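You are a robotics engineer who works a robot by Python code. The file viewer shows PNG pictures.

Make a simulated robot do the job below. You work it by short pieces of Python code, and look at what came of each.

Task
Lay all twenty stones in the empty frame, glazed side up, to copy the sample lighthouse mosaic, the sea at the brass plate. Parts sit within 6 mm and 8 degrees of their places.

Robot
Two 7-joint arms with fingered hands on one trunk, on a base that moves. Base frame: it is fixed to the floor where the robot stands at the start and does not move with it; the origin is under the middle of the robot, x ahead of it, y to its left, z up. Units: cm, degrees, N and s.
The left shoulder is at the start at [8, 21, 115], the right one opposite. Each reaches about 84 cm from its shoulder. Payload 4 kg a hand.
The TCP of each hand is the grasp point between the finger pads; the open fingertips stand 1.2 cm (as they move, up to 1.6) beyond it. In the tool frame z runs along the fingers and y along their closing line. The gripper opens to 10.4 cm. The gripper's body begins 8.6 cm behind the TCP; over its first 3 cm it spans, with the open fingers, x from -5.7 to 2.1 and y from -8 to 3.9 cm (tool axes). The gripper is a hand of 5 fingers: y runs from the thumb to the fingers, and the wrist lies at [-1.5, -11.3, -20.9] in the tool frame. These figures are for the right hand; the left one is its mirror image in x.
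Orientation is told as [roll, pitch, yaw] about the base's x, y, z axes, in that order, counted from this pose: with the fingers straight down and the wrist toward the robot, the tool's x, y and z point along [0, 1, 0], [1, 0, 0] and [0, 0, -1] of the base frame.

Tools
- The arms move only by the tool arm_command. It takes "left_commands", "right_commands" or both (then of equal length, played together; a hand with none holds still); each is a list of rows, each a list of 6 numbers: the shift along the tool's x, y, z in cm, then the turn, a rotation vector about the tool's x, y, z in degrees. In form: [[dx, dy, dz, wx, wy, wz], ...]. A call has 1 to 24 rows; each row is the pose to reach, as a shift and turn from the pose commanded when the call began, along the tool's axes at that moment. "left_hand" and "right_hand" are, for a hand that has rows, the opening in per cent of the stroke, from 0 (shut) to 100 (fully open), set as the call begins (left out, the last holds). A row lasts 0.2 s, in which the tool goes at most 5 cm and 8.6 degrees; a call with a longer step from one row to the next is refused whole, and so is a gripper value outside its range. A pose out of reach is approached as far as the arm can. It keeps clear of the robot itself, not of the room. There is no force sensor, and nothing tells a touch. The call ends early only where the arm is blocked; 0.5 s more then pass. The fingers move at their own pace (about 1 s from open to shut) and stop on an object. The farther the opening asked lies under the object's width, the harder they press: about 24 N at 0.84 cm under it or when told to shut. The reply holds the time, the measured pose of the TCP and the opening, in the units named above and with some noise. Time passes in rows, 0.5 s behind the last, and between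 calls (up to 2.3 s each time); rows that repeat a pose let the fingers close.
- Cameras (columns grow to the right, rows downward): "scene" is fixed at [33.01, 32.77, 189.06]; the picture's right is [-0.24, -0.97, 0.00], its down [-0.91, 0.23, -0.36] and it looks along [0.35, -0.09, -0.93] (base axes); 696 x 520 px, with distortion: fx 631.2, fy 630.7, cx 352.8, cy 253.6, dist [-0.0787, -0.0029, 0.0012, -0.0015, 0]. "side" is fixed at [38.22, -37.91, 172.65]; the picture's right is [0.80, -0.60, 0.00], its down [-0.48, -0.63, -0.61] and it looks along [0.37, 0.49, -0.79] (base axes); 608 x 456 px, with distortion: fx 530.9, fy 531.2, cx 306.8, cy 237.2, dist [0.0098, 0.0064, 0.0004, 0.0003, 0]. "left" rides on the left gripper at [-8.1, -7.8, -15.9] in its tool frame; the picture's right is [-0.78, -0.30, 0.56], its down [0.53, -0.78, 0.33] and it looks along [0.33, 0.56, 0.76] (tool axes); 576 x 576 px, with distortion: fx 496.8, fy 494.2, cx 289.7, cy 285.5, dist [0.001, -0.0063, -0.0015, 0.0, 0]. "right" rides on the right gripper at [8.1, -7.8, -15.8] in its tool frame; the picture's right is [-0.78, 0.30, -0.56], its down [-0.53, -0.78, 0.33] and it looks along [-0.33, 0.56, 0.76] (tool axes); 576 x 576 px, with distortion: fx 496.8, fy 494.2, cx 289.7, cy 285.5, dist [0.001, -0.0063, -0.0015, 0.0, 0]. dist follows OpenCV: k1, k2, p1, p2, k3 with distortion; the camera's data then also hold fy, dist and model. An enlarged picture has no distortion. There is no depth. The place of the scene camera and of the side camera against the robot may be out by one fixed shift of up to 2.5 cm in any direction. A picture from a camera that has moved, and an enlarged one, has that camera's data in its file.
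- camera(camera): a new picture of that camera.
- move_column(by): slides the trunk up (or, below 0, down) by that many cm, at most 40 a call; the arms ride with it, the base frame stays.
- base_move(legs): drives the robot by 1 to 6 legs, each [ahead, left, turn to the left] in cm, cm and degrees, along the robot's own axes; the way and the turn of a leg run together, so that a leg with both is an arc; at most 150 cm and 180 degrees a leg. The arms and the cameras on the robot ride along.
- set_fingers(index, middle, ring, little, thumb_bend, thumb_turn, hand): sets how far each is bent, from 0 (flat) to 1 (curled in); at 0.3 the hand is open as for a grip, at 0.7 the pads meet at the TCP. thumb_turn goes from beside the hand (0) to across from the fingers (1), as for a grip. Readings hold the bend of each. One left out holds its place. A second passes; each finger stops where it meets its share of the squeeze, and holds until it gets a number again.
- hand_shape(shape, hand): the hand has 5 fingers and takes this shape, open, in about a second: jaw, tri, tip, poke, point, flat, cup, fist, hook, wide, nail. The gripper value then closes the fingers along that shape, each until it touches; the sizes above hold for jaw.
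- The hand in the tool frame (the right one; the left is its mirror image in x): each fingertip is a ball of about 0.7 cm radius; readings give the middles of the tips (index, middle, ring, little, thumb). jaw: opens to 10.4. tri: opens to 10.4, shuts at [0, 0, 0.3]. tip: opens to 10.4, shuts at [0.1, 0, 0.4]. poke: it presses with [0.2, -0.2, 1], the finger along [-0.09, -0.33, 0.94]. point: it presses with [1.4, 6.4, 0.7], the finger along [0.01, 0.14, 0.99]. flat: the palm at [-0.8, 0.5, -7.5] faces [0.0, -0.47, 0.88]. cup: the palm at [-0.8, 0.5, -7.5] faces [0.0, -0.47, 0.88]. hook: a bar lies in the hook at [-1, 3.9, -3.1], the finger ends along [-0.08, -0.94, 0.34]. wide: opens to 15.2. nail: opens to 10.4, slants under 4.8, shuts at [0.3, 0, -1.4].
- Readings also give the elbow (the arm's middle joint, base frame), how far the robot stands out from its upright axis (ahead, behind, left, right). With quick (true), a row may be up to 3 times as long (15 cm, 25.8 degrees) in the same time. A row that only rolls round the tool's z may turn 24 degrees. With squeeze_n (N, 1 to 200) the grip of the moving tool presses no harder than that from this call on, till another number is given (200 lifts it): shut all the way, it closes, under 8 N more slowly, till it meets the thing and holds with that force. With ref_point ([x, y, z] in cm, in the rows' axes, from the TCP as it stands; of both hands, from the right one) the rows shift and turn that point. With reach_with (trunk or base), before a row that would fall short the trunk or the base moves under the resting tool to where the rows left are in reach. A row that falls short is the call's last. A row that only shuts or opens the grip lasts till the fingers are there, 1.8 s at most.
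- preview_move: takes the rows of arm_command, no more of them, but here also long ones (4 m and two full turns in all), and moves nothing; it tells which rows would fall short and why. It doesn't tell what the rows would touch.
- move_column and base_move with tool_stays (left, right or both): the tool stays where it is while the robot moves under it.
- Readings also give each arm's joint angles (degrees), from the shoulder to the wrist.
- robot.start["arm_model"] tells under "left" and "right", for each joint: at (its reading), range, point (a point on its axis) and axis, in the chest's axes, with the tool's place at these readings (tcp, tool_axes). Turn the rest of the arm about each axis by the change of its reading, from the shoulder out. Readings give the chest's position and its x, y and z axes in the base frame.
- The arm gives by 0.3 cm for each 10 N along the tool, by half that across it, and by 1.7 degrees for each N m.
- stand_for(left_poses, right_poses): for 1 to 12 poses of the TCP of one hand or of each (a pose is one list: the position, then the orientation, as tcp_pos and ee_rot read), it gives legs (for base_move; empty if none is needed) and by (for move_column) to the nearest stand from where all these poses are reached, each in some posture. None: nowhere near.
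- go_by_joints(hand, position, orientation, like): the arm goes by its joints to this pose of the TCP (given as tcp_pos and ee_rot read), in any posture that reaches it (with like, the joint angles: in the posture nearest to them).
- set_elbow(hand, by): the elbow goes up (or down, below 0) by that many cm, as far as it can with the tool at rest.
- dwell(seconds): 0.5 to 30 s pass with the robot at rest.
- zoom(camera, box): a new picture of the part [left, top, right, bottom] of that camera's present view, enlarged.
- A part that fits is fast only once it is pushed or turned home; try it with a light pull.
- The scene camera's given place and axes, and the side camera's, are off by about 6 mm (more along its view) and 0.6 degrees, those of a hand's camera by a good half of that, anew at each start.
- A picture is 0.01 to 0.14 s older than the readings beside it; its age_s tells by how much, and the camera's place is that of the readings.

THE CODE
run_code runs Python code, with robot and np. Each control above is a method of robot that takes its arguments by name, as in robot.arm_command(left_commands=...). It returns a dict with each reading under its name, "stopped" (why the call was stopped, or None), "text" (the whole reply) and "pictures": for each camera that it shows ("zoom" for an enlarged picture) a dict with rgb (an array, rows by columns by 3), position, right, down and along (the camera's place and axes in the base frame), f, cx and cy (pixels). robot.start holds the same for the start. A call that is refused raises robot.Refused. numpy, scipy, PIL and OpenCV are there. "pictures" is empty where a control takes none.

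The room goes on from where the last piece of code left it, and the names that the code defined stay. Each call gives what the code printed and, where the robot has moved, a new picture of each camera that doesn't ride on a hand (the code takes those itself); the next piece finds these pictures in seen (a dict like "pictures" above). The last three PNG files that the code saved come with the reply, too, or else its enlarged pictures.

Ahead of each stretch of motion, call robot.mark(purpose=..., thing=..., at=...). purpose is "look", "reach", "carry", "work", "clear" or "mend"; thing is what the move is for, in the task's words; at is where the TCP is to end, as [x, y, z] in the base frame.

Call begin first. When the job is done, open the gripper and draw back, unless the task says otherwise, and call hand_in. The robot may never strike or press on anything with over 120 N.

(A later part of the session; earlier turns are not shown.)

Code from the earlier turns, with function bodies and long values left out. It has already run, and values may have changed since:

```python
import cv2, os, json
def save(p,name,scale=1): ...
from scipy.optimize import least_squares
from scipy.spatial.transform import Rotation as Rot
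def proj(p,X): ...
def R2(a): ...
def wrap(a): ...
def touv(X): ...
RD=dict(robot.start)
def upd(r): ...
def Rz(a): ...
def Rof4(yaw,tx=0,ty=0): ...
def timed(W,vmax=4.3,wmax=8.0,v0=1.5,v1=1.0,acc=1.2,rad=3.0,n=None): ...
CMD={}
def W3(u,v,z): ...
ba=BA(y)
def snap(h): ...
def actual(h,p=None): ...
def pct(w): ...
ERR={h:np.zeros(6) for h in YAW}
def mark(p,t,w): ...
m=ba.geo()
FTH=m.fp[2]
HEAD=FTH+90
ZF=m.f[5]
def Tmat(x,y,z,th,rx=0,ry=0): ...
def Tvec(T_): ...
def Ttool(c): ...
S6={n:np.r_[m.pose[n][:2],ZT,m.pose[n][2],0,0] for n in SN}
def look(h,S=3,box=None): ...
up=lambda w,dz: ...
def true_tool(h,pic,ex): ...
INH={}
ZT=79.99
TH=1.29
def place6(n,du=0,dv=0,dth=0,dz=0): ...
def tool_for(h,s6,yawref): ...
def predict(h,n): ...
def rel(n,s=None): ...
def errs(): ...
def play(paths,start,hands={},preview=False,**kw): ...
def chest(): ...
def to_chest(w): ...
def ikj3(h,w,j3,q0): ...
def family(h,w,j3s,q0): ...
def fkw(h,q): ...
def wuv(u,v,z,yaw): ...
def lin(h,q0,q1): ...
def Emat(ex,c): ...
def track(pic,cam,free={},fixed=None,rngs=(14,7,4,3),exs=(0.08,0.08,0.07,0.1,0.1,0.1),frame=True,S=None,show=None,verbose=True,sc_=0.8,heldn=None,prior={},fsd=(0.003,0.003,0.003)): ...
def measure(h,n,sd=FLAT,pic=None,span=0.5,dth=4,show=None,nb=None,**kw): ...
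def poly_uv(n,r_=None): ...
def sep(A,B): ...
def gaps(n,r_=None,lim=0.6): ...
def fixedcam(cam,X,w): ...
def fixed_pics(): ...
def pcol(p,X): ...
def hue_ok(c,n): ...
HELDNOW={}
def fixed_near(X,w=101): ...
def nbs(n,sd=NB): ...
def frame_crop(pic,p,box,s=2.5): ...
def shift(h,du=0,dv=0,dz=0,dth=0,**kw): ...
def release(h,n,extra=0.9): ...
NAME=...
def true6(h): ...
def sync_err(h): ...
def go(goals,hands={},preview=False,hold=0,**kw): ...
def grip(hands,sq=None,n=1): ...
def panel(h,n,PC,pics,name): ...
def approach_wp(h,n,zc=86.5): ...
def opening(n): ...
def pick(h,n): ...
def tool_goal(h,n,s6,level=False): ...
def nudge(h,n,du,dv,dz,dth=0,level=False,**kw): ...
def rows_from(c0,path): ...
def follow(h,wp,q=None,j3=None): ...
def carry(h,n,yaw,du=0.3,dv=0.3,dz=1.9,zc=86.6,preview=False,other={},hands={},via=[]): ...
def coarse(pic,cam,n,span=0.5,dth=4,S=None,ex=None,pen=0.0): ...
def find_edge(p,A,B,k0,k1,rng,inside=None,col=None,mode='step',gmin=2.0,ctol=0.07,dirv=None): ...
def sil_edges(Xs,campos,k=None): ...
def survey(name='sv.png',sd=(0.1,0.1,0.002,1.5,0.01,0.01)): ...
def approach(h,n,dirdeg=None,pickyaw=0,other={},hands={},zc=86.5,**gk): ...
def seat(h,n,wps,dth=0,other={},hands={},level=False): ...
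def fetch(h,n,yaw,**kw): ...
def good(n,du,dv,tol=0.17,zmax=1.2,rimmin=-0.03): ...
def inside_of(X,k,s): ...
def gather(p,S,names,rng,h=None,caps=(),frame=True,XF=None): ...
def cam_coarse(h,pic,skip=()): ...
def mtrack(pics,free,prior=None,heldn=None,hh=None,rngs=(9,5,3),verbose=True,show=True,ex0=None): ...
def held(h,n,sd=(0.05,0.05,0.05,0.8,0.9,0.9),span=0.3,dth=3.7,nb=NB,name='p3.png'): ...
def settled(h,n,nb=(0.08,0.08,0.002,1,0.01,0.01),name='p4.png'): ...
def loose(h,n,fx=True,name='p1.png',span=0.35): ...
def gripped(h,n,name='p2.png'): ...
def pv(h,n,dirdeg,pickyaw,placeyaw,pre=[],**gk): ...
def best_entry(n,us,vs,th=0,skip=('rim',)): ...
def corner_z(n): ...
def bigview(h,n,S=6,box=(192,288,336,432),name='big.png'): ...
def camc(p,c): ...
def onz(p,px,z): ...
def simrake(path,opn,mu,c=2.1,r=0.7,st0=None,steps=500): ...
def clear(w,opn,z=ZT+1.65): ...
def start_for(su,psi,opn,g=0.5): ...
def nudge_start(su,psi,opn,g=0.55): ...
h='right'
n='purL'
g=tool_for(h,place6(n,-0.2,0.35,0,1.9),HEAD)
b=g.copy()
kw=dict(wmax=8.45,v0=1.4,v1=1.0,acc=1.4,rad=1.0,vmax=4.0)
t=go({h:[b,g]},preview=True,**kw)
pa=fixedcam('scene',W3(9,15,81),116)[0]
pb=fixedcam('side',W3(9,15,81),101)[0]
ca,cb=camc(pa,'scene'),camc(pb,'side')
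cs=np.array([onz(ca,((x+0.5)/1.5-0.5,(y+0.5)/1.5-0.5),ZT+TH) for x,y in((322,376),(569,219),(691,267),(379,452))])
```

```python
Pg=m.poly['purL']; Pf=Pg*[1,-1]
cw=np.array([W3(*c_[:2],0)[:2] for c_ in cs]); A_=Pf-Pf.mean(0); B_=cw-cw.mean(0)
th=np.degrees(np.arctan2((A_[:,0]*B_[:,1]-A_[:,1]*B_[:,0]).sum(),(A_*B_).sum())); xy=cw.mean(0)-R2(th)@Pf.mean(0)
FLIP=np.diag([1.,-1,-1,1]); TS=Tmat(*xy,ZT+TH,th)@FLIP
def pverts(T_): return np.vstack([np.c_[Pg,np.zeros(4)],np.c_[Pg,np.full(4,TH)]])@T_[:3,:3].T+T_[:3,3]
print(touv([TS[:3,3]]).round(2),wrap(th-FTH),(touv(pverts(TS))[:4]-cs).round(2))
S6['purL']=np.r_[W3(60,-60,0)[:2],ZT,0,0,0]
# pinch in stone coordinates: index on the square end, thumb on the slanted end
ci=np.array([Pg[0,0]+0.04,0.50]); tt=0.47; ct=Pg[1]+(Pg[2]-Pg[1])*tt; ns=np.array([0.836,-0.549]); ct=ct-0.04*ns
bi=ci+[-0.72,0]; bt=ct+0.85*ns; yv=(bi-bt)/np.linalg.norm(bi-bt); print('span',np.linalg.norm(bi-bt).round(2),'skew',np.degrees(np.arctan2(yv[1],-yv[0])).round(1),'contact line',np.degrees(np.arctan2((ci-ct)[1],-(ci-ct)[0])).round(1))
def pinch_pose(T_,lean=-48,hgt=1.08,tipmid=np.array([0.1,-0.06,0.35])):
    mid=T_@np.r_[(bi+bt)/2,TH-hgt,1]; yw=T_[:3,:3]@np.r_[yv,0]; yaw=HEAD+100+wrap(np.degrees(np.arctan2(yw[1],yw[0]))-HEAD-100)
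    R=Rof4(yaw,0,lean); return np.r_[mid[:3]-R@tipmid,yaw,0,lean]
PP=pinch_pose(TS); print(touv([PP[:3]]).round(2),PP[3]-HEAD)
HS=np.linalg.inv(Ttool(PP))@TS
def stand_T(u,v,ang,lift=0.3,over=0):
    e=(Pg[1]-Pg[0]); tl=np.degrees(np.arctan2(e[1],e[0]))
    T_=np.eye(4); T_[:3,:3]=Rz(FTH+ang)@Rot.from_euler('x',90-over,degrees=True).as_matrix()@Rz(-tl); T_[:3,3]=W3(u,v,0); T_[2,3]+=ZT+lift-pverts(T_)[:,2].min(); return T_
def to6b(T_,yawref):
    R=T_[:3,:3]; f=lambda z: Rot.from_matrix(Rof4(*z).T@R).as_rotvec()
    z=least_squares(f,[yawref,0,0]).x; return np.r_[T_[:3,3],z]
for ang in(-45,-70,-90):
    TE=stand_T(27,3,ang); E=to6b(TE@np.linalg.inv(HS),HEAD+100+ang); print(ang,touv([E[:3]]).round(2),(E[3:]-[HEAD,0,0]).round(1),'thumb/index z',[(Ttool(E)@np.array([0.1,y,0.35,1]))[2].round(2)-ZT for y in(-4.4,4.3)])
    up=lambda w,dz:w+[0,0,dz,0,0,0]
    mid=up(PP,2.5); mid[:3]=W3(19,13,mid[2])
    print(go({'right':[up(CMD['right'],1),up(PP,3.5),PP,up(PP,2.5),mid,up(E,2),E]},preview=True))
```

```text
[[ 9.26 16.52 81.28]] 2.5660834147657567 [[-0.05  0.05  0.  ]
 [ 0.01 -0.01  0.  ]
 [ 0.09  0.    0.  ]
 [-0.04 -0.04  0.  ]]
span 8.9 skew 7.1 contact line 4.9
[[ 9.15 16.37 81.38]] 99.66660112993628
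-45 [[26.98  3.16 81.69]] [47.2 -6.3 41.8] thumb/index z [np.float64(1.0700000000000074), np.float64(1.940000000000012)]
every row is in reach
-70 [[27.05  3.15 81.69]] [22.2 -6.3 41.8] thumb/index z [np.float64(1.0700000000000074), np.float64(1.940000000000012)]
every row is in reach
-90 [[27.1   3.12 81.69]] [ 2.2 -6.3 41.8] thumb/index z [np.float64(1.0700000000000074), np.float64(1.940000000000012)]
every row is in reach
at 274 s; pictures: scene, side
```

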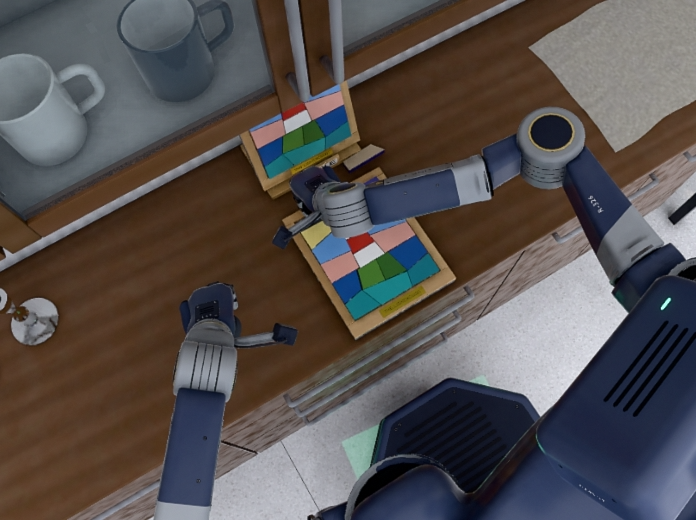

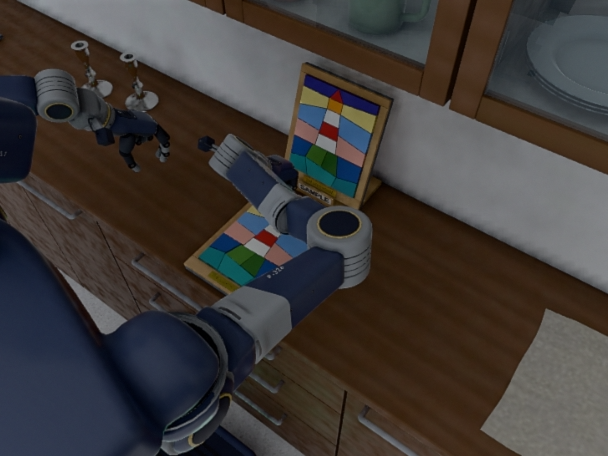

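```python
h='right'
mark('mend',NAME['purL'],PP)
r=upd(robot.hand_shape(shape='tip',hand='right')); print(RD['right_fingertips'],RD['right_grip_width'])
ERR[h]=np.zeros(6); c=CMD[h].copy()
pre=PP.copy(); pre[:3]+=Ttool(PP)[:3,:3]@[0,0,-1.2]+[0,0,2.0]
a=c.copy(); a[2]=86.3; a[3]+=6; a[5]=-3
b=pre.copy(); b[2]=86.3; b[:2]+=R2(FTH)@[-0.8,-0.8]; b[3]-=6; b[5]+=3
wp=[a,b,pre]; kw=dict(wmax=8.2,v0=1.8,v1=1.2,acc=1.6,rad=1.5)
def hand_pts(w,tips):
    t=np.array(tips); C=[(t[0],0.8),(t[4],1.0),([t[0][0],2.3+0.62*t[0][1],-3.6],1.2),([0,-3.6-0.35*abs(t[4][1]),-6],2.0),([8.5,-8.5,-16.8],2.0),([-1.5,-11.3,-20.9],5),([-4.6,3.2,-5],1.2),([-1.2,4,-4],1.2),([-4.2,1,-8.6],1.7),([1,2.3,-8.6],1.7),(t[1],0.8),(t[2],0.8),(t[3],0.8)]
    T_=Ttool(w); return touv(np.array([T_[:3,:3]@np.array(p,float)+T_[:3,3] for p,r in C])),np.array([r for p,r in C])
def clr(w,tips):
    Q,r=hand_pts(w,tips); box=lambda lo,hi: np.linalg.norm(np.maximum(0,np.maximum(np.array(lo)-Q,Q-np.array(hi))),axis=1)-r
    smp=np.hypot(np.maximum(0,(19.89+0.322*(np.maximum(Q[:,2],82)-84.45)-Q[:,1])*0.952),np.maximum(0,np.abs(Q[:,0])-10.6))-r
    D=dict(frame=box([-10.6,-12.8,0],[10.6,12.6,ZF+0.7]),mosaic=box([-9,-11,0],[9,11,ZF+TH]),base=box([-10,18,0],[10,32,ZT+1.2]),sample=smp,counter=Q[:,2]-r-ZT)
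    return {k:(round(float(v.min()),1),int(v.argmin())) for k,v in D.items()}
for w in list(timed([c]+wp,**kw))+[PP]: print(touv([w[:3]])[0].round(1),round(w[3]-HEAD),round(w[5]),clr(w,RD['right_fingertips']))
print(go({h:wp+[PP]},preview=True,**kw))
```

```text
[[0.1, 5.39, 0.39], [-0.96, -0.49, -4.64], [-2.48, -0.69, -5.61], [-3.54, -0.85, -6.21], [-0.05, -5.8, 0.22]] 9.41
[-5.6 10.  85.7] 3 -2 {'frame': (2.5, 1), 'mosaic': (1.9, 1), 'base': (4.2, 0), 'sample': (3.8, 0), 'counter': (4.4, 1)}
[-5.1 10.1 86.2] 9 -4 {'frame': (3.0, 1), 'mosaic': (2.4, 1), 'base': (4.5, 0), 'sample': (3.9, 0), 'counter': (4.9, 1)}
[-4.1 10.5 86.3] 16 -8 {'frame': (3.1, 1), 'mosaic': (2.5, 1), 'base': (4.5, 0), 'sample': (3.7, 0), 'counter': (5.0, 1)}
[-2.9 10.8 86.3] 23 -11 {'frame': (3.1, 1), 'mosaic': (2.5, 1), 'base': (4.5, 0), 'sample': (3.5, 0), 'counter': (5.0, 1)}
[-1.8 11.2 86.3] 30 -14 {'frame': (3.1, 1), 'mosaic': (2.6, 1), 'base': (4.4, 0), 'sample': (3.5, 0), 'counter': (5.0, 1)}
[-0.7 11.6 86.3] 37 -18 {'frame': (3.2, 1), 'mosaic': (2.6, 1), 'base': (4.4, 0), 'sample': (3.4, 0), 'counter': (5.0, 1)}
[ 0.4 12.  86.3] 44 -21 {'frame': (3.2, 1), 'mosaic': (2.6, 1), 'base': (4.4, 0), 'sample': (3.4, 0), 'counter': (5.1, 1)}
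[ 1.6 12.4 86.3] 51 -24 {'frame': (3.2, 1), 'mosaic': (2.6, 1), 'base': (4.4, 0), 'sample': (3.5, 0), 'counter': (5.1, 1)}
[ 2.7 12.7 86.3] 58 -28 {'frame': (3.2, 1), 'mosaic': (2.6, 1), 'base': (4.5, 0), 'sample': (3.6, 0), 'counter': (5.1, 1)}
[ 3.8 13.1 86.3] 65 -31 {'frame': (3.2, 1), 'mosaic': (2.6, 1), 'base': (4.6, 0), 'sample': (3.8, 0), 'counter': (5.1, 1)}
[ 4.9 13.5 86.3] 72 -34 {'frame': (3.2, 1), 'mosaic': (3.0, 1), 'base': (4.7, 0), 'sample': (4.0, 0), 'counter': (5.1, 1)}
[ 6.1 13.9 86.3] 79 -38 {'frame': (3.4, 1), 'mosaic': (4.0, 1), 'base': (4.8, 0), 'sample': (4.2, 0), 'counter': (5.1, 1)}
[ 7.2 14.3 86.3] 86 -41 {'frame': (3.8, 0), 'mosaic': (4.4, 0), 'base': (4.9, 0), 'sample': (4.5, 0), 'counter': (5.2, 0)}
[ 8.3 14.7 86. ] 92 -44 {'frame': (3.5, 0), 'mosaic': (4.1, 0), 'base': (4.8, 0), 'sample': (4.6, 0), 'counter': (4.9, 0)}
[ 9.  15.2 85. ] 97 -47 {'frame': (2.7, 0), 'mosaic': (3.5, 0), 'base': (4.0, 0), 'sample': (4.2, 0), 'counter': (3.9, 0)}
[ 9.3 15.5 84.2] 100 -48 {'frame': (2.2, 0), 'mosaic': (2.9, 2), 'base': (3.4, 0), 'sample': (3.9, 0), 'counter': (3.1, 0)}
[ 9.1 16.4 81.4] 100 -48 {'frame': (0.6, 2), 'mosaic': (0.9, 2), 'base': (1.5, 0), 'sample': (2.5, 0), 'counter': (0.3, 0)}
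every row is in reach
at 276 s; pictures: scene, side
```

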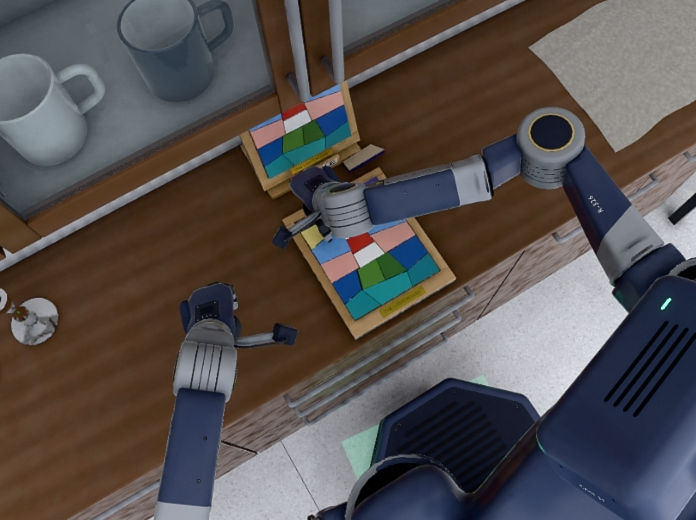

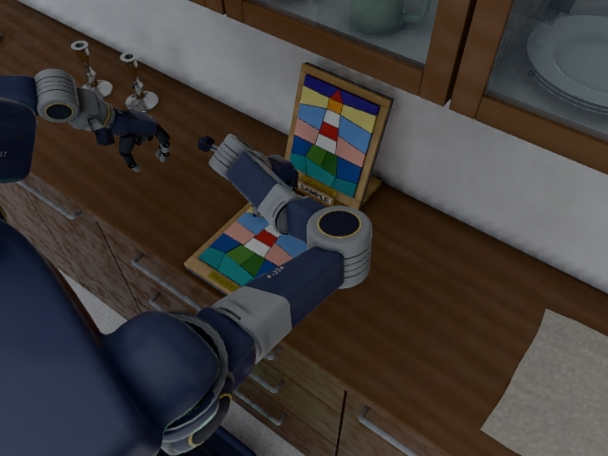

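```python
TM=np.array([0.03,-0.18,0.33])
PP=pinch_pose(TS,lean=-42,hgt=1.1,tipmid=TM); print(touv([PP[:3]]).round(2),clr(PP,RD['right_fingertips']))
pre=PP.copy(); pre[:3]+=Ttool(PP)[:3,:3]@[0,0,-0.6]+[0,0,1.9]
a=c.copy(); a[2]=86.2; a[3]+=6; a[5]=-3
b=pre.copy(); b[2]=86.0; b[:2]+=R2(FTH)@[-0.8,-0.8]; b[3]-=6; b[5]+=3
wp=[a,b,pre]; kw=dict(wmax=8.3,v0=1.8,v1=1.2,acc=1.6,rad=1.5)
t=go({h:wp+[PP]},preview=True,**kw); print(t)
if 'every row' in t:
    mark('mend',NAME['purL'],pre); go({h:wp},**kw)
def views(X,h='right',name='v.png',T_=None,ex=None,extra=None):
    ph=look(h); PCs={h:ba.cam(dict(cam=h,p=ph,tag='_',stand=0),ba.d,ba.sh,ba.st,{'_':np.zeros(6) if ex is None else ex})}; pics={h:ph}
    for c_,p in fixed_near(X).items(): pics[c_]=p; PCs[c_]=camc(p,c_)
    ims=[]
    for c_ in pics:
        im=(255*(pics[c_]['rgb']/255.)**0.75).astype(np.uint8)
        if T_ is not None:
            for q in proj(PCs[c_],pverts(T_)): cv2.circle(im,tuple(q.round().astype(int).tolist()),5 if c_==h else 3,(0,255,0),-1,cv2.LINE_AA)
        if extra is not None:
            for q in proj(PCs[c_],extra): cv2.circle(im,tuple(q.round().astype(int).tolist()),5 if c_==h else 3,(255,0,255),-1,cv2.LINE_AA)
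        ims.append(im)
    A_=cv2.resize(ims[0],None,fx=900/ims[0].shape[0],fy=900/ims[0].shape[0],interpolation=cv2.INTER_AREA)
    save(np.hstack([A_,np.vstack([cv2.resize(i,(600,450),interpolation=cv2.INTER_AREA) for i in ims[1:]])]),name); return pics,PCs
def tipsw(h='right',T_=None):
    T_=Ttool(actual(h)) if T_ is None else T_; t=np.array(RD[h+'_fingertips'])[[0,4]]; return t@T_[:3,:3].T+T_[:3,3]
pics,PCs=views(TS[:3,3],T_=TS,extra=tipsw())
```

```text
[[ 9.03 16.34 81.36]] {'frame': (0.9, 2), 'mosaic': (1.3, 2), 'base': (1.6, 0), 'sample': (2.5, 0), 'counter': (0.2, 0)}
every row is in reach
right rows 15 off [-0.1   0.06 -0.11 -0.1   0.02  0.11] q [36, 70, -93, 67, 109, -34, -103] elb [ 40. -19. 105.] t 281.8
at 287 s; pictures: scene, side, v.png
```

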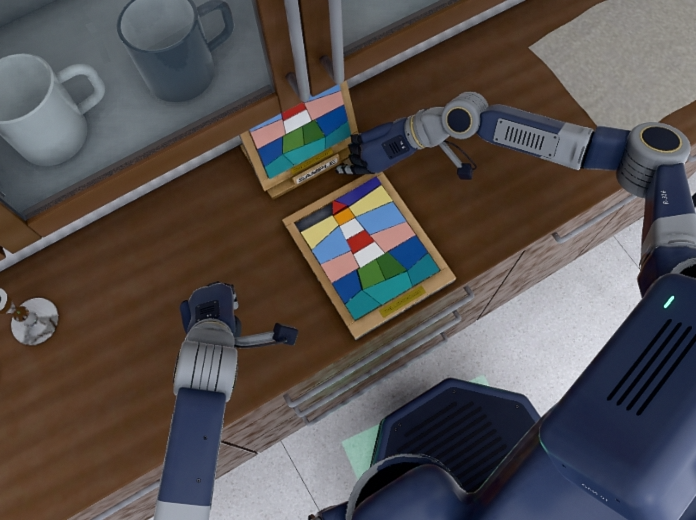

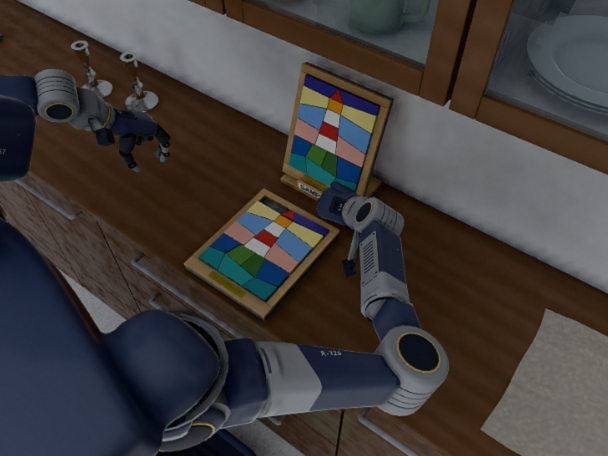

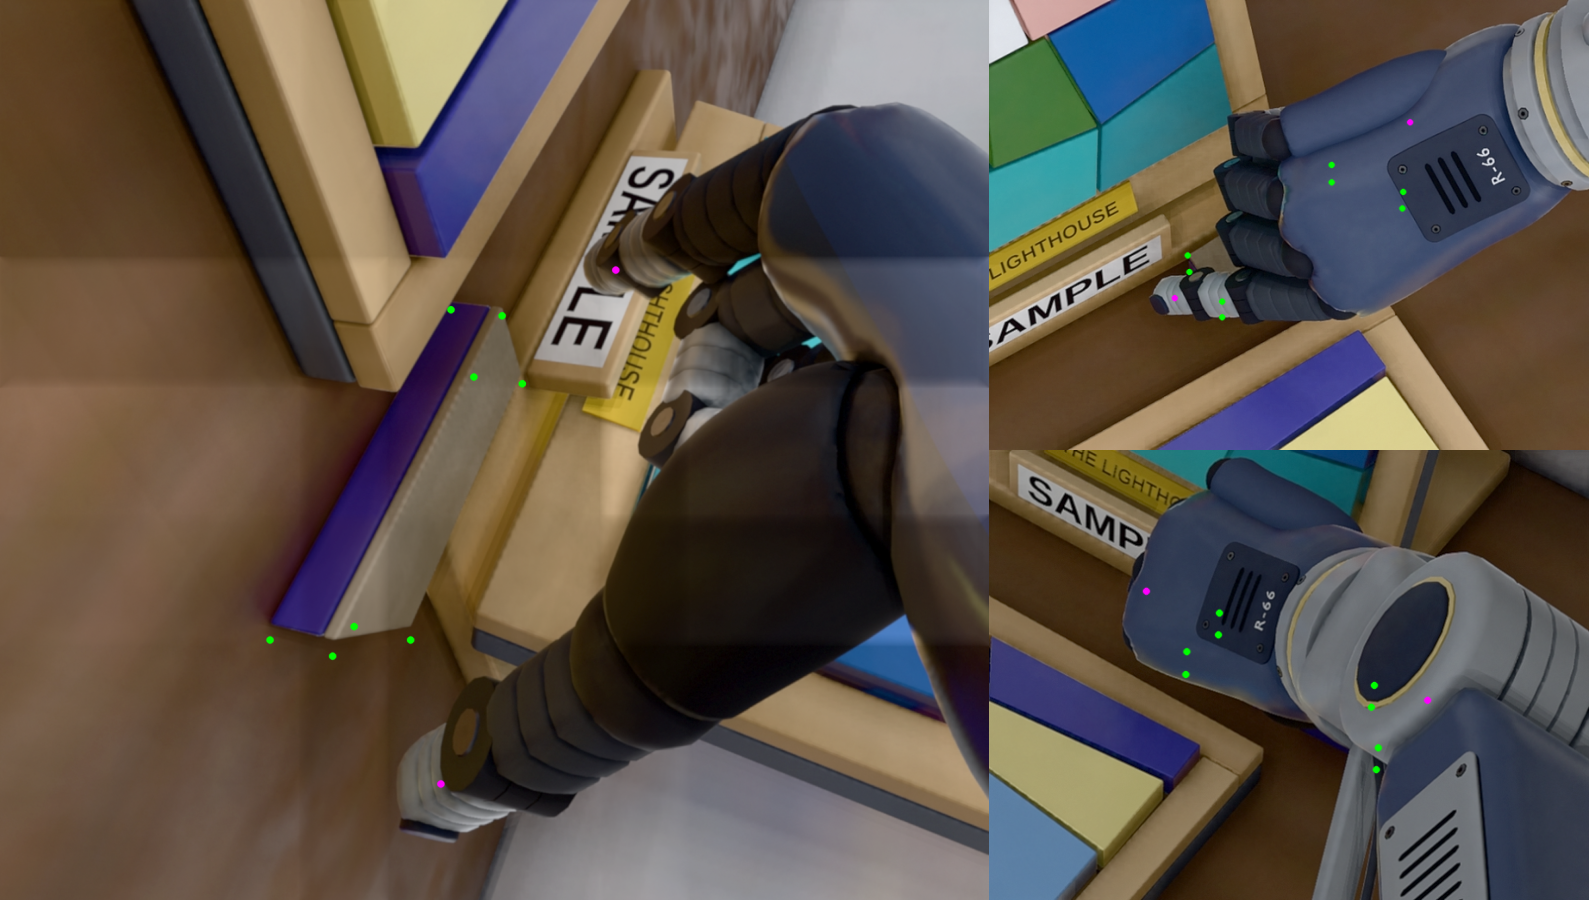

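```python
def solve_ex(pic,X,px,h='right',sd=(0.15,0.15,0.12,0.1,0.1,0.1),spx=3.0):
    f=lambda z: np.r_[((proj(ba.cam(dict(cam=h,p=pic,tag='_',stand=0),ba.d,ba.sh,ba.st,{'_':z}),X)-px)/spx).ravel(),z/np.array(sd)]
    s=least_squares(f,np.zeros(6)); return s.x,(s.fun[:-6]*spx).round(0)
Preal=np.array([Pg[0]+[0.04,0.04],Pg[1]+[-0.02,0.04],Pg[2]+[-0.1,-0.04],Pg[3]+[0.04,-0.04]])
def rverts(T_): return np.vstack([np.c_[Preal,np.zeros(4)],np.c_[Preal,np.full(4,TH)]])@T_[:3,:3].T+T_[:3,3]
k=pics['right']['rgb'].shape[0]/900
px=np.array([(521,378),(410,625),(330,638),(502,310),(271,623),(453,303)])*k
ex,res=solve_ex(pics['right'],rverts(TS)[[0,1,2,3,6,7]],px); print(ex.round(2),res)
T_=true_tool(h,pics['right'],ex); cur=to6b(T_,CMD[h][3]); ERR[h]=cur-CMD[h]; print('err',ERR[h].round(2))
t=np.array(RD['right_fingertips']); print(t[[0,4]])
mark('mend',NAME['purL'],PP); mid=PP.copy(); mid[2]+=1.0
go({h:[mid,PP]},vmax=1.0,v0=1.0,v1=0.4,rad=0.5)
pics,PCs=views(TS[:3,3],T_=TS,ex=ex,extra=tipsw(T_=true_tool(h,snap(h),ex)))
print('tips uvz',touv(tipsw(T_=true_tool(h,snap(h),ex))).round(2))
```

```text
[ 0.16 -0.1   0.07 -0.08 -0.04  0.02] [-1. -4. -2.  3.  6.  2. -2. -1.  1.  0. -5.  0.]
err [ 0.06 -0.05 -0.03 -0.04  0.13  0.09]
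[[-0.05  5.51  0.35]
 [ 0.06 -5.95  0.12]]
right rows 3 off [-0.19  0.09  0.09 -0.25 -0.09  0.13] q [34, 67, -93, 63, 110, -34, -107] elb [ 39. -19. 104.] t 289.1
tips uvz [[ 3.47 15.54 81.28]
 [14.9  17.33 81.38]]
at 296 s; pictures: scene, side, v.png
```

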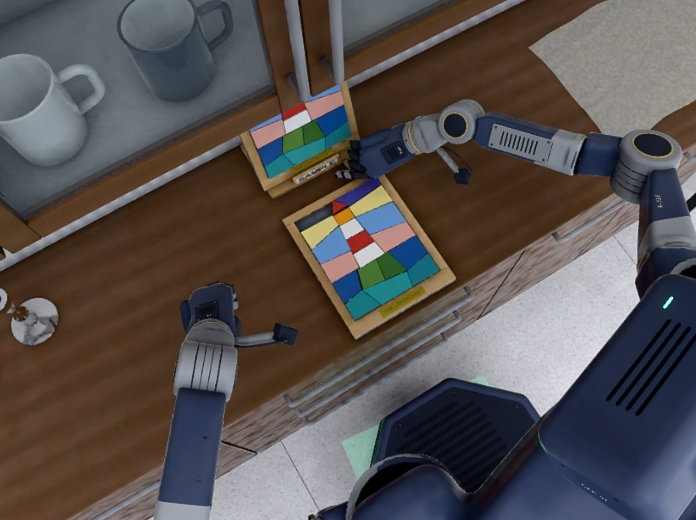

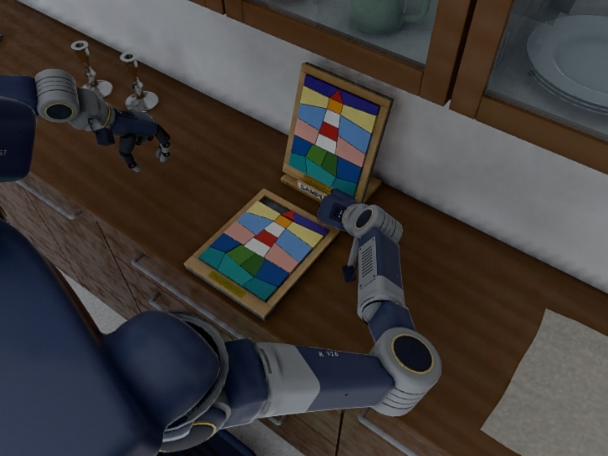

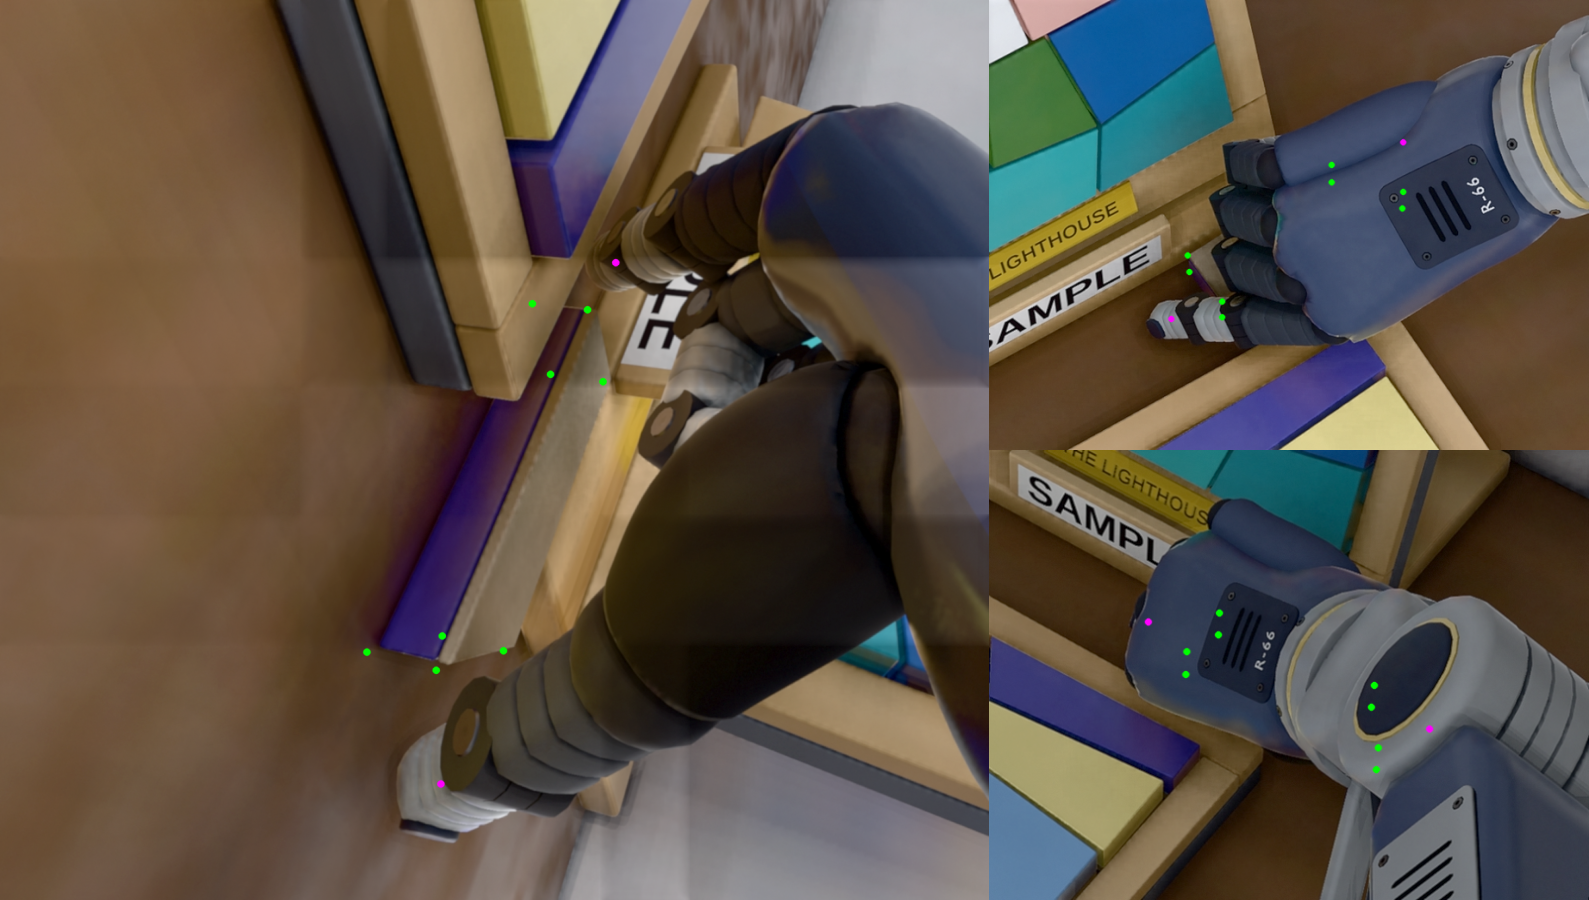

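```python
px=np.array([(614,385),(516,647),(448,661),(600,311),(381,646)])*k
ex,res=solve_ex(pics['right'],rverts(TS)[[0,1,2,3,6]],px); print(ex.round(2),res)
T_=true_tool(h,pics['right'],ex); cur=to6b(T_,CMD[h][3]); ERR[h]=cur-CMD[h]; print('err',ERR[h].round(2),'off',(cur-PP).round(2))
tw=tipsw(T_=T_); print('tips in stone',((np.c_[tw,np.ones(2)]@np.linalg.inv(TS).T)[:,:3]).round(2),'heights',(tw[:,2]-ZT).round(2),'wanted',bi.round(2),bt.round(2))
```

```text
[ 0.16 -0.2  -0.09 -0.13 -0.01  0.03] [-4. -7. -3.  1.  6.  4. -4.  1.  2.  0.]
err [ 0.03 -0.17 -0.06 -0.22  0.17  0.27] off [-0.03 -0.12 -0.03 -0.18  0.04  0.18]
tips in stone [[-5.74  0.76  0.19]
 [ 5.76 -0.51  0.08]] heights [1.1  1.21] wanted [-4.5  0.5] [ 4.33 -0.6 ]
at 296 s; pictures: none, as the robot has not moved
```

```python
mark('mend',NAME['purL'],CMD[h]); grip({h:0},sq=8); print(RD['right_fingertips'],RD['right_grip_width'])
pics,PCs=views(TS[:3,3],T_=TS,ex=ex,extra=tipsw(T_=true_tool(h,snap(h),ex)))
```

```text
[[0.07, 4.52, 0.62], [-0.93, -0.42, -5.4], [-2.49, -0.62, -6.19], [-3.59, -0.73, -6.85], [0.01, -3.83, 0.33]] 7.76
at 299 s; pictures: scene, side, v.png
```

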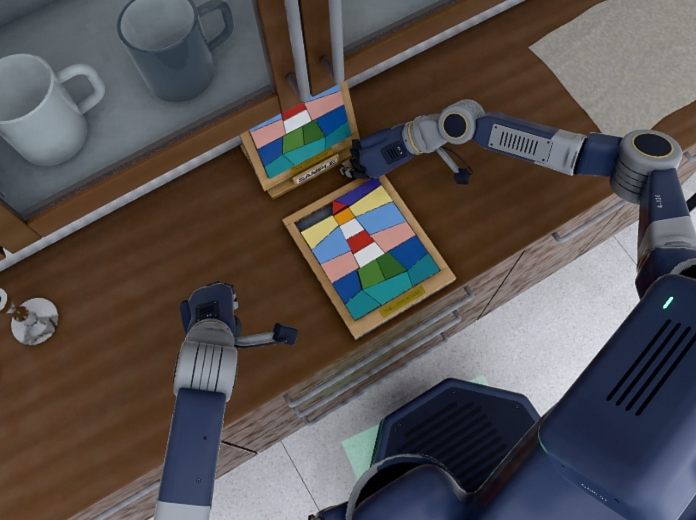

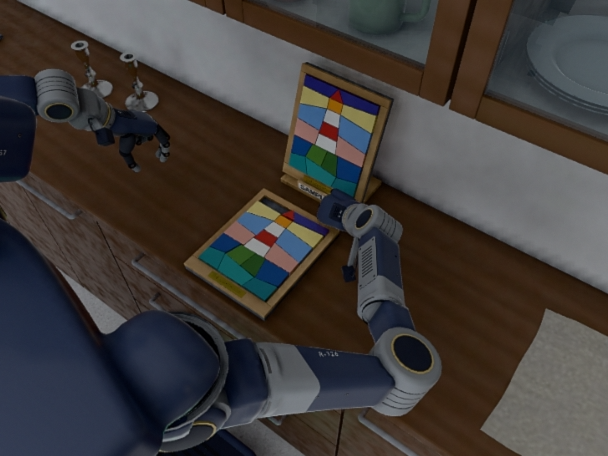

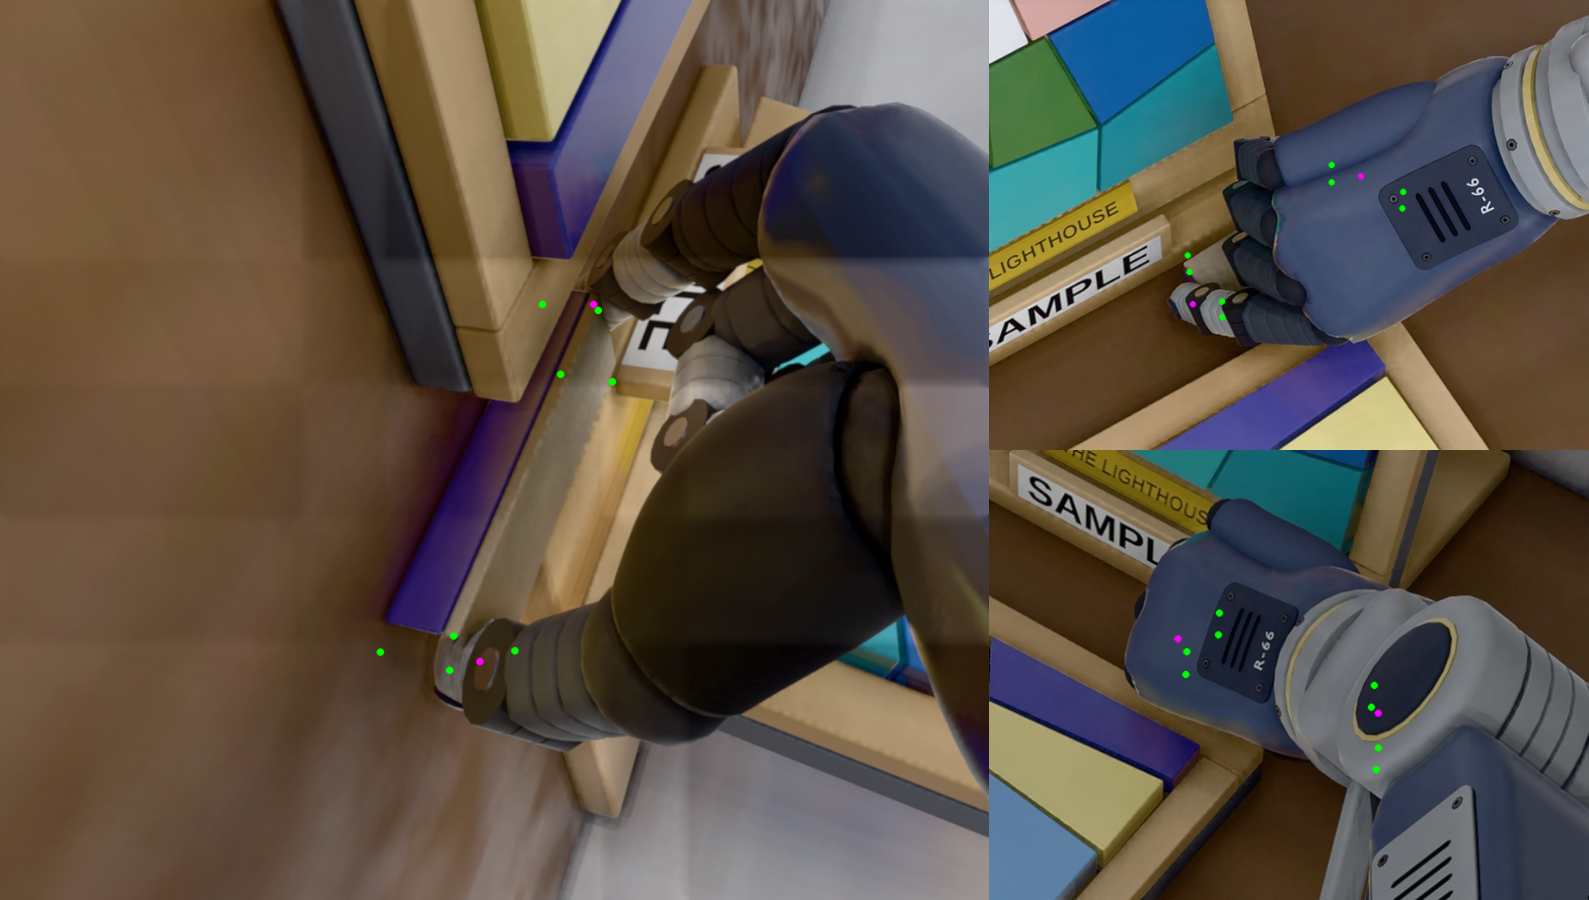

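```python
def solve_stone(obs,T0,sd):
    """obs: list of (camera, vertex indices, pixels)"""
    def mk(z):
        T_=T0.copy(); T_[:3,:3]=Rot.from_rotvec(np.radians(z[3:])).as_matrix()@T0[:3,:3]; T_[:3,3]+=z[:3]; return T_
    f=lambda z: np.r_[np.concatenate([((proj(c_,rverts(mk(z))[ix])-np.array(p_))/3).ravel() for c_,ix,p_ in obs]),z/np.array(sd)]
    s=least_squares(f,np.zeros(6)); print('stone change',s.x.round(2),'res',(s.fun[:-6]*3).round(0)); return mk(s.x)
TS1=solve_stone([(PCs['right'],[6,2,3],np.array([(387,620),(451,634),(590,293)])*k)],TS,(0.3,0.3,0.03,0.5,0.5,1.5))
Tt=true_tool(h,pics['right'],ex); HS=np.linalg.inv(Tt)@TS1
ANG=-40; TE=stand_T(27,5,ANG,lift=0.9); E=to6b(TE@np.linalg.inv(HS),HEAD+100+ANG); print(touv([E[:3]]).round(2),(E[3:]-[HEAD,0,0]).round(1))
c=CMD[h]+ERR[h]; a=c.copy(); a[2]+=1.8; a[:2]+=R2(FTH)@[0.3,-0.3]; b=a.copy(); b[:2]+=R2(FTH)@[8.5,-0.8]; b[5]+=12; b[3]-=4
e2=E.copy(); e2[2]=max(E[2],a[2]); wp=[a,b,e2,E] if e2[2]>E[2]+0.1 else [a,b,E]
kw=dict(wmax=7.5,vmax=3.0,v0=0.8,v1=0.7,acc=0.8,rad=1.5)
P_=timed([c]+wp,**kw)
for w in P_: print(touv([w[:3]])[0].round(1),round(w[3]-HEAD),round(w[5]),'stone low %.2f'%(pverts(Ttool(w)@HS)[:,2].min()-ZT),clr(w,RD['right_fingertips']))
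t=go({h:wp},preview=True,**kw); print(len(P_),t)
```

```text
stone change [-0.45  0.12 -0.04 -0.72 -0.58 -0.95] res [-5. -0.  4.  2.  7. -1.]
[[27.13  4.98 82.01]] [52.1 -7.4 48.2]
[ 9.3 16.1 82.1] 99 -42 stone low 0.73 {'frame': (1.7, 2), 'mosaic': (1.8, 2), 'base': (1.5, 0), 'sample': (2.1, 1), 'counter': (0.8, 0)}
[10.3 15.9 83.1] 99 -41 stone low 1.64 {'frame': (2.2, 0), 'mosaic': (2.5, 2), 'base': (2.0, 0), 'sample': (2.8, 0), 'counter': (1.8, 0)}
[12.6 15.7 83.1] 98 -37 stone low 1.61 {'frame': (2.1, 0), 'mosaic': (2.7, 2), 'base': (2.2, 0), 'sample': (2.9, 0), 'counter': (1.8, 0)}
[15.3 15.4 83.1] 97 -33 stone low 1.52 {'frame': (1.9, 0), 'mosaic': (3.1, 2), 'base': (2.4, 0), 'sample': (3.1, 0), 'counter': (1.8, 0)}
[17.8 14.9 83.1] 94 -28 stone low 1.41 {'frame': (2.7, 0), 'mosaic': (4.5, 2), 'base': (4.0, 0), 'sample': (4.2, 0), 'counter': (1.8, 0)}
[18.9 14.2 83.1] 91 -22 stone low 1.33 {'frame': (3.3, 0), 'mosaic': (5.3, 2), 'base': (5.1, 0), 'sample': (5.3, 0), 'counter': (1.8, 1)}
[19.6 13.3 83.1] 88 -16 stone low 1.27 {'frame': (3.8, 0), 'mosaic': (5.8, 0), 'base': (6.0, 0), 'sample': (6.2, 0), 'counter': (1.7, 1)}
[20.3 12.5 83.1] 84 -10 stone low 1.24 {'frame': (4.5, 0), 'mosaic': (6.3, 0), 'base': (7.0, 0), 'sample': (7.1, 0), 'counter': (1.7, 1)}
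[21.  11.7 83.1] 81 -3 stone low 1.23 {'frame': (5.2, 0), 'mosaic': (6.9, 0), 'base': (7.9, 0), 'sample': (8.1, 0), 'counter': (1.6, 1)}
[21.8 10.9 83.1] 77 3 stone low 1.24 {'frame': (6.0, 0), 'mosaic': (7.6, 0), 'base': (8.9, 0), 'sample': (9.0, 0), 'counter': (1.6, 1)}
[22.5 10.1 83.1] 74 9 stone low 1.28 {'frame': (6.8, 0), 'mosaic': (8.3, 0), 'base': (9.9, 0), 'sample': (9.9, 2), 'counter': (1.6, 1)}
[23.2  9.3 83.1] 70 15 stone low 1.34 {'frame': (7.5, 0), 'mosaic': (9.1, 0), 'base': (10.9, 0), 'sample': (10.7, 2), 'counter': (1.5, 1)}
[24.   8.5 83.1] 67 21 stone low 1.42 {'frame': (8.3, 0), 'mosaic': (9.9, 0), 'base': (11.8, 0), 'sample': (11.6, 2), 'counter': (1.5, 1)}
[24.7  7.7 83.1] 64 28 stone low 1.53 {'frame': (9.2, 0), 'mosaic': (10.7, 0), 'base': (12.8, 0), 'sample': (12.6, 2), 'counter': (1.5, 1)}
[25.4  6.9 83.1] 60 34 stone low 1.65 {'frame': (10.0, 0), 'mosaic': (11.6, 0), 'base': (13.9, 0), 'sample': (13.7, 2), 'counter': (1.5, 1)}
[26.1  6.1 83.1] 57 40 stone low 1.79 {'frame': (10.9, 0), 'mosaic': (12.4, 0), 'base': (14.9, 0), 'sample': (14.8, 2), 'counter': (1.5, 1)}
[26.7  5.4 83.1] 54 45 stone low 1.85 {'frame': (11.5, 0), 'mosaic': (13.1, 0), 'base': (15.7, 0), 'sample': (15.7, 0), 'counter': (1.4, 1)}
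[27.1  5.  82.8] 52 48 stone low 1.64 {'frame': (12.0, 0), 'mosaic': (13.5, 0), 'base': (16.2, 0), 'sample': (16.2, 0), 'counter': (1.1, 1)}
[27.1  5.  82. ] 52 48 stone low 0.90 {'frame': (12.0, 0), 'mosaic': (13.6, 0), 'base': (16.2, 0), 'sample': (16.1, 0), 'counter': (0.4, 1)}
19 every row is in reach
at 299 s; pictures: scene, side
```

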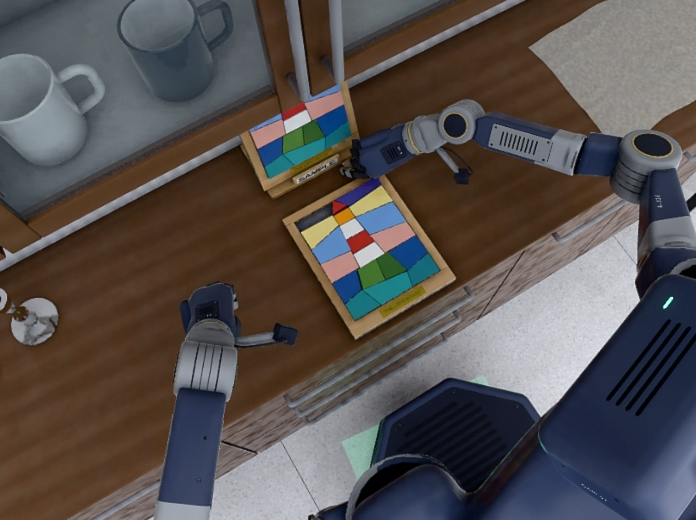

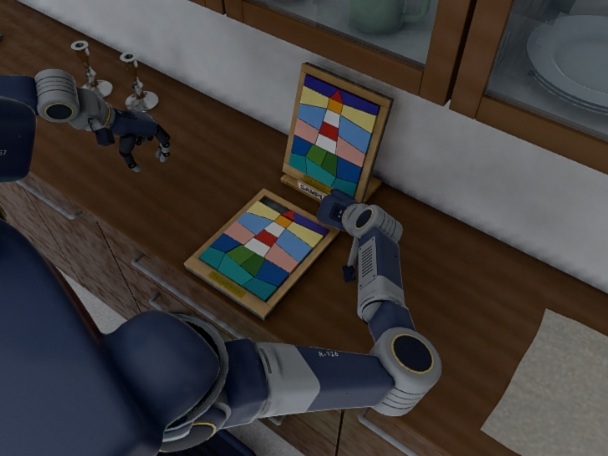

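```python
mark('mend',NAME['purL'],E); go({h:wp},**kw); print(RD['right_fingertips'],RD['right_grip_width'])
Tn=Ttool(actual(h))@HS
pics,PCs=views(Tn[:3,3],T_=Tn,extra=tipsw())
```

```text
right rows 19 off [ 0.05  0.37  0.11  0.24  0.03 -0.39] q [31, 69, -89, 7, 141, -100, -64] elb [ 38. -18. 104.] t 303.6
[[-0.06, 4.17, 0.48], [-0.89, -0.21, -5.93], [-2.5, -0.35, -6.52], [-3.56, -0.64, -7.0], [-0.13, -3.54, 0.33]] 6.66
at 304 s; pictures: scene, side, v.png
```

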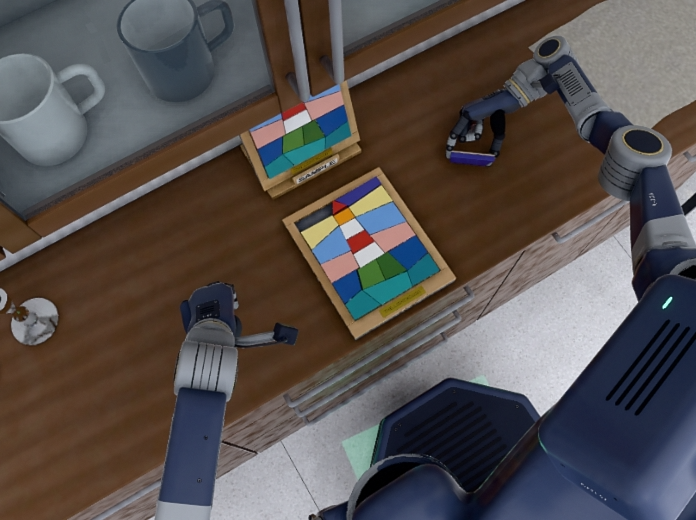

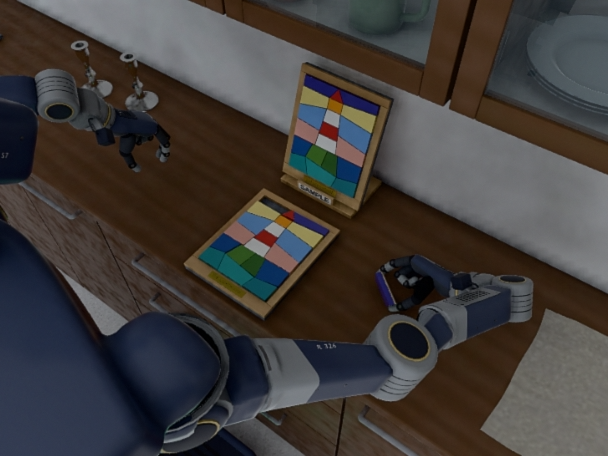

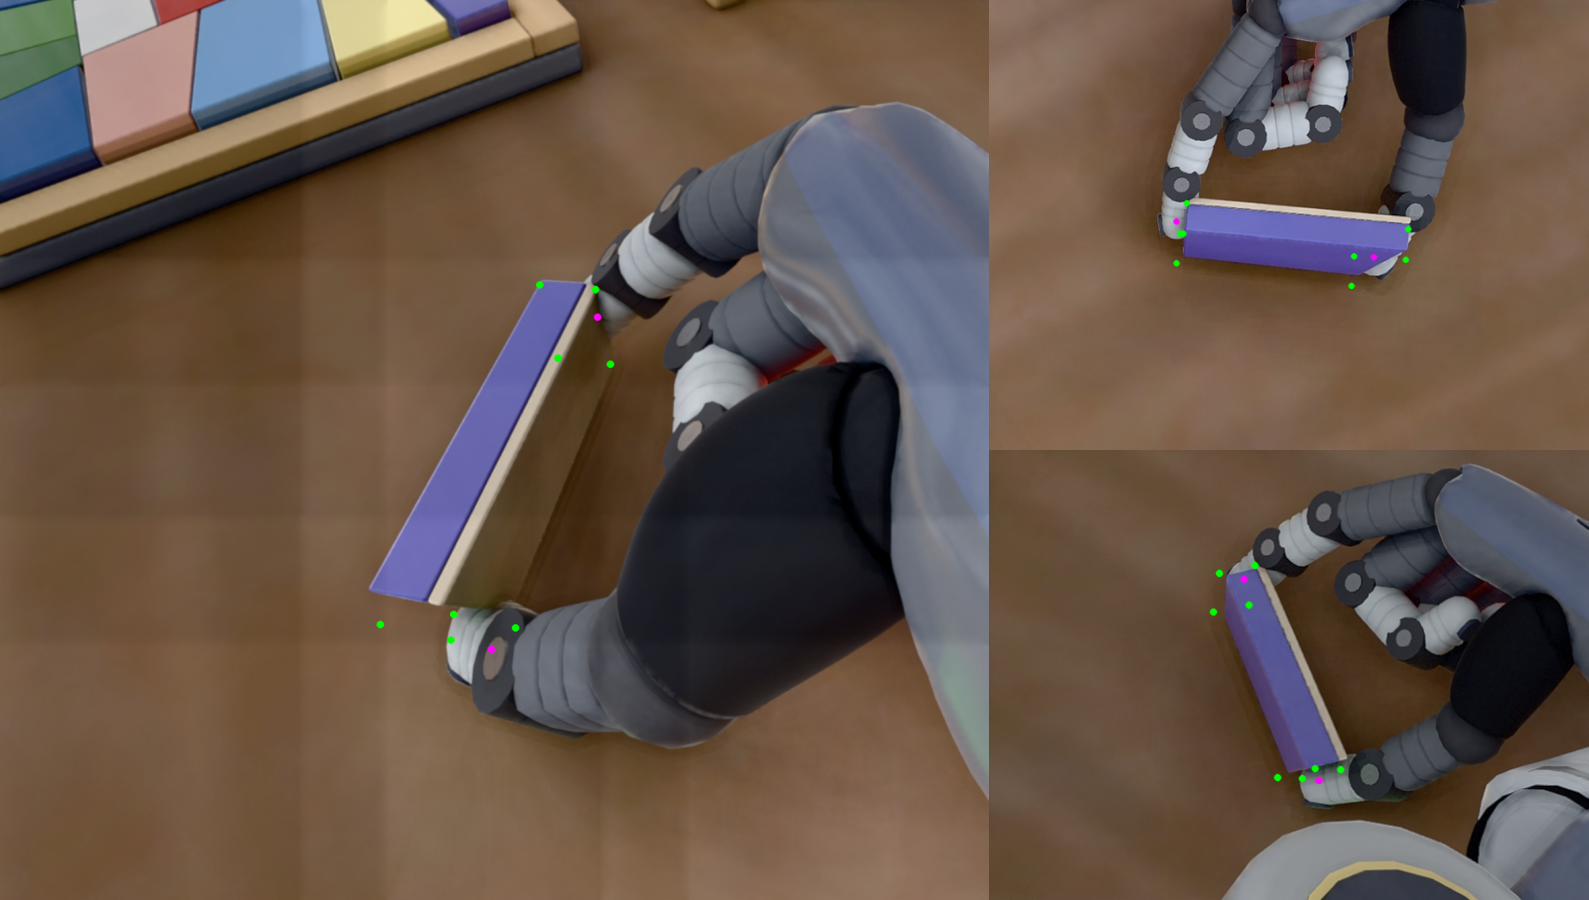

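```python
mark('mend',NAME['purL'],CMD[h]+[0,0,-0.4,0,0,0])
shift(h,dz=-0.4); print(RD['right_fingertips'],RD['right_grip_width'])
grip({h:pct(8.6)}); print(RD['right_fingertips'],RD['right_grip_width'])
pics,PCs=views(Tn[:3,3])
```

```text
right rows 2 off [-0.02  0.36  0.08  0.21  0.07 -0.29] q [29, 68, -83, 3, 136, -102, -65] elb [ 37. -17. 104.] t 304.2
[[0.01, 4.11, 0.39], [-0.89, -0.21, -5.93], [-2.5, -0.35, -6.52], [-3.56, -0.64, -7.0], [0.02, -3.52, 0.29]] 6.47
[[0.03, 4.57, 0.64], [-0.88, -0.41, -4.77], [-2.5, -0.7, -5.59], [-3.7, -0.81, -6.39], [0.03, -5.2, 0.31]] 9.08
at 306 s; pictures: scene, side, v.png
```

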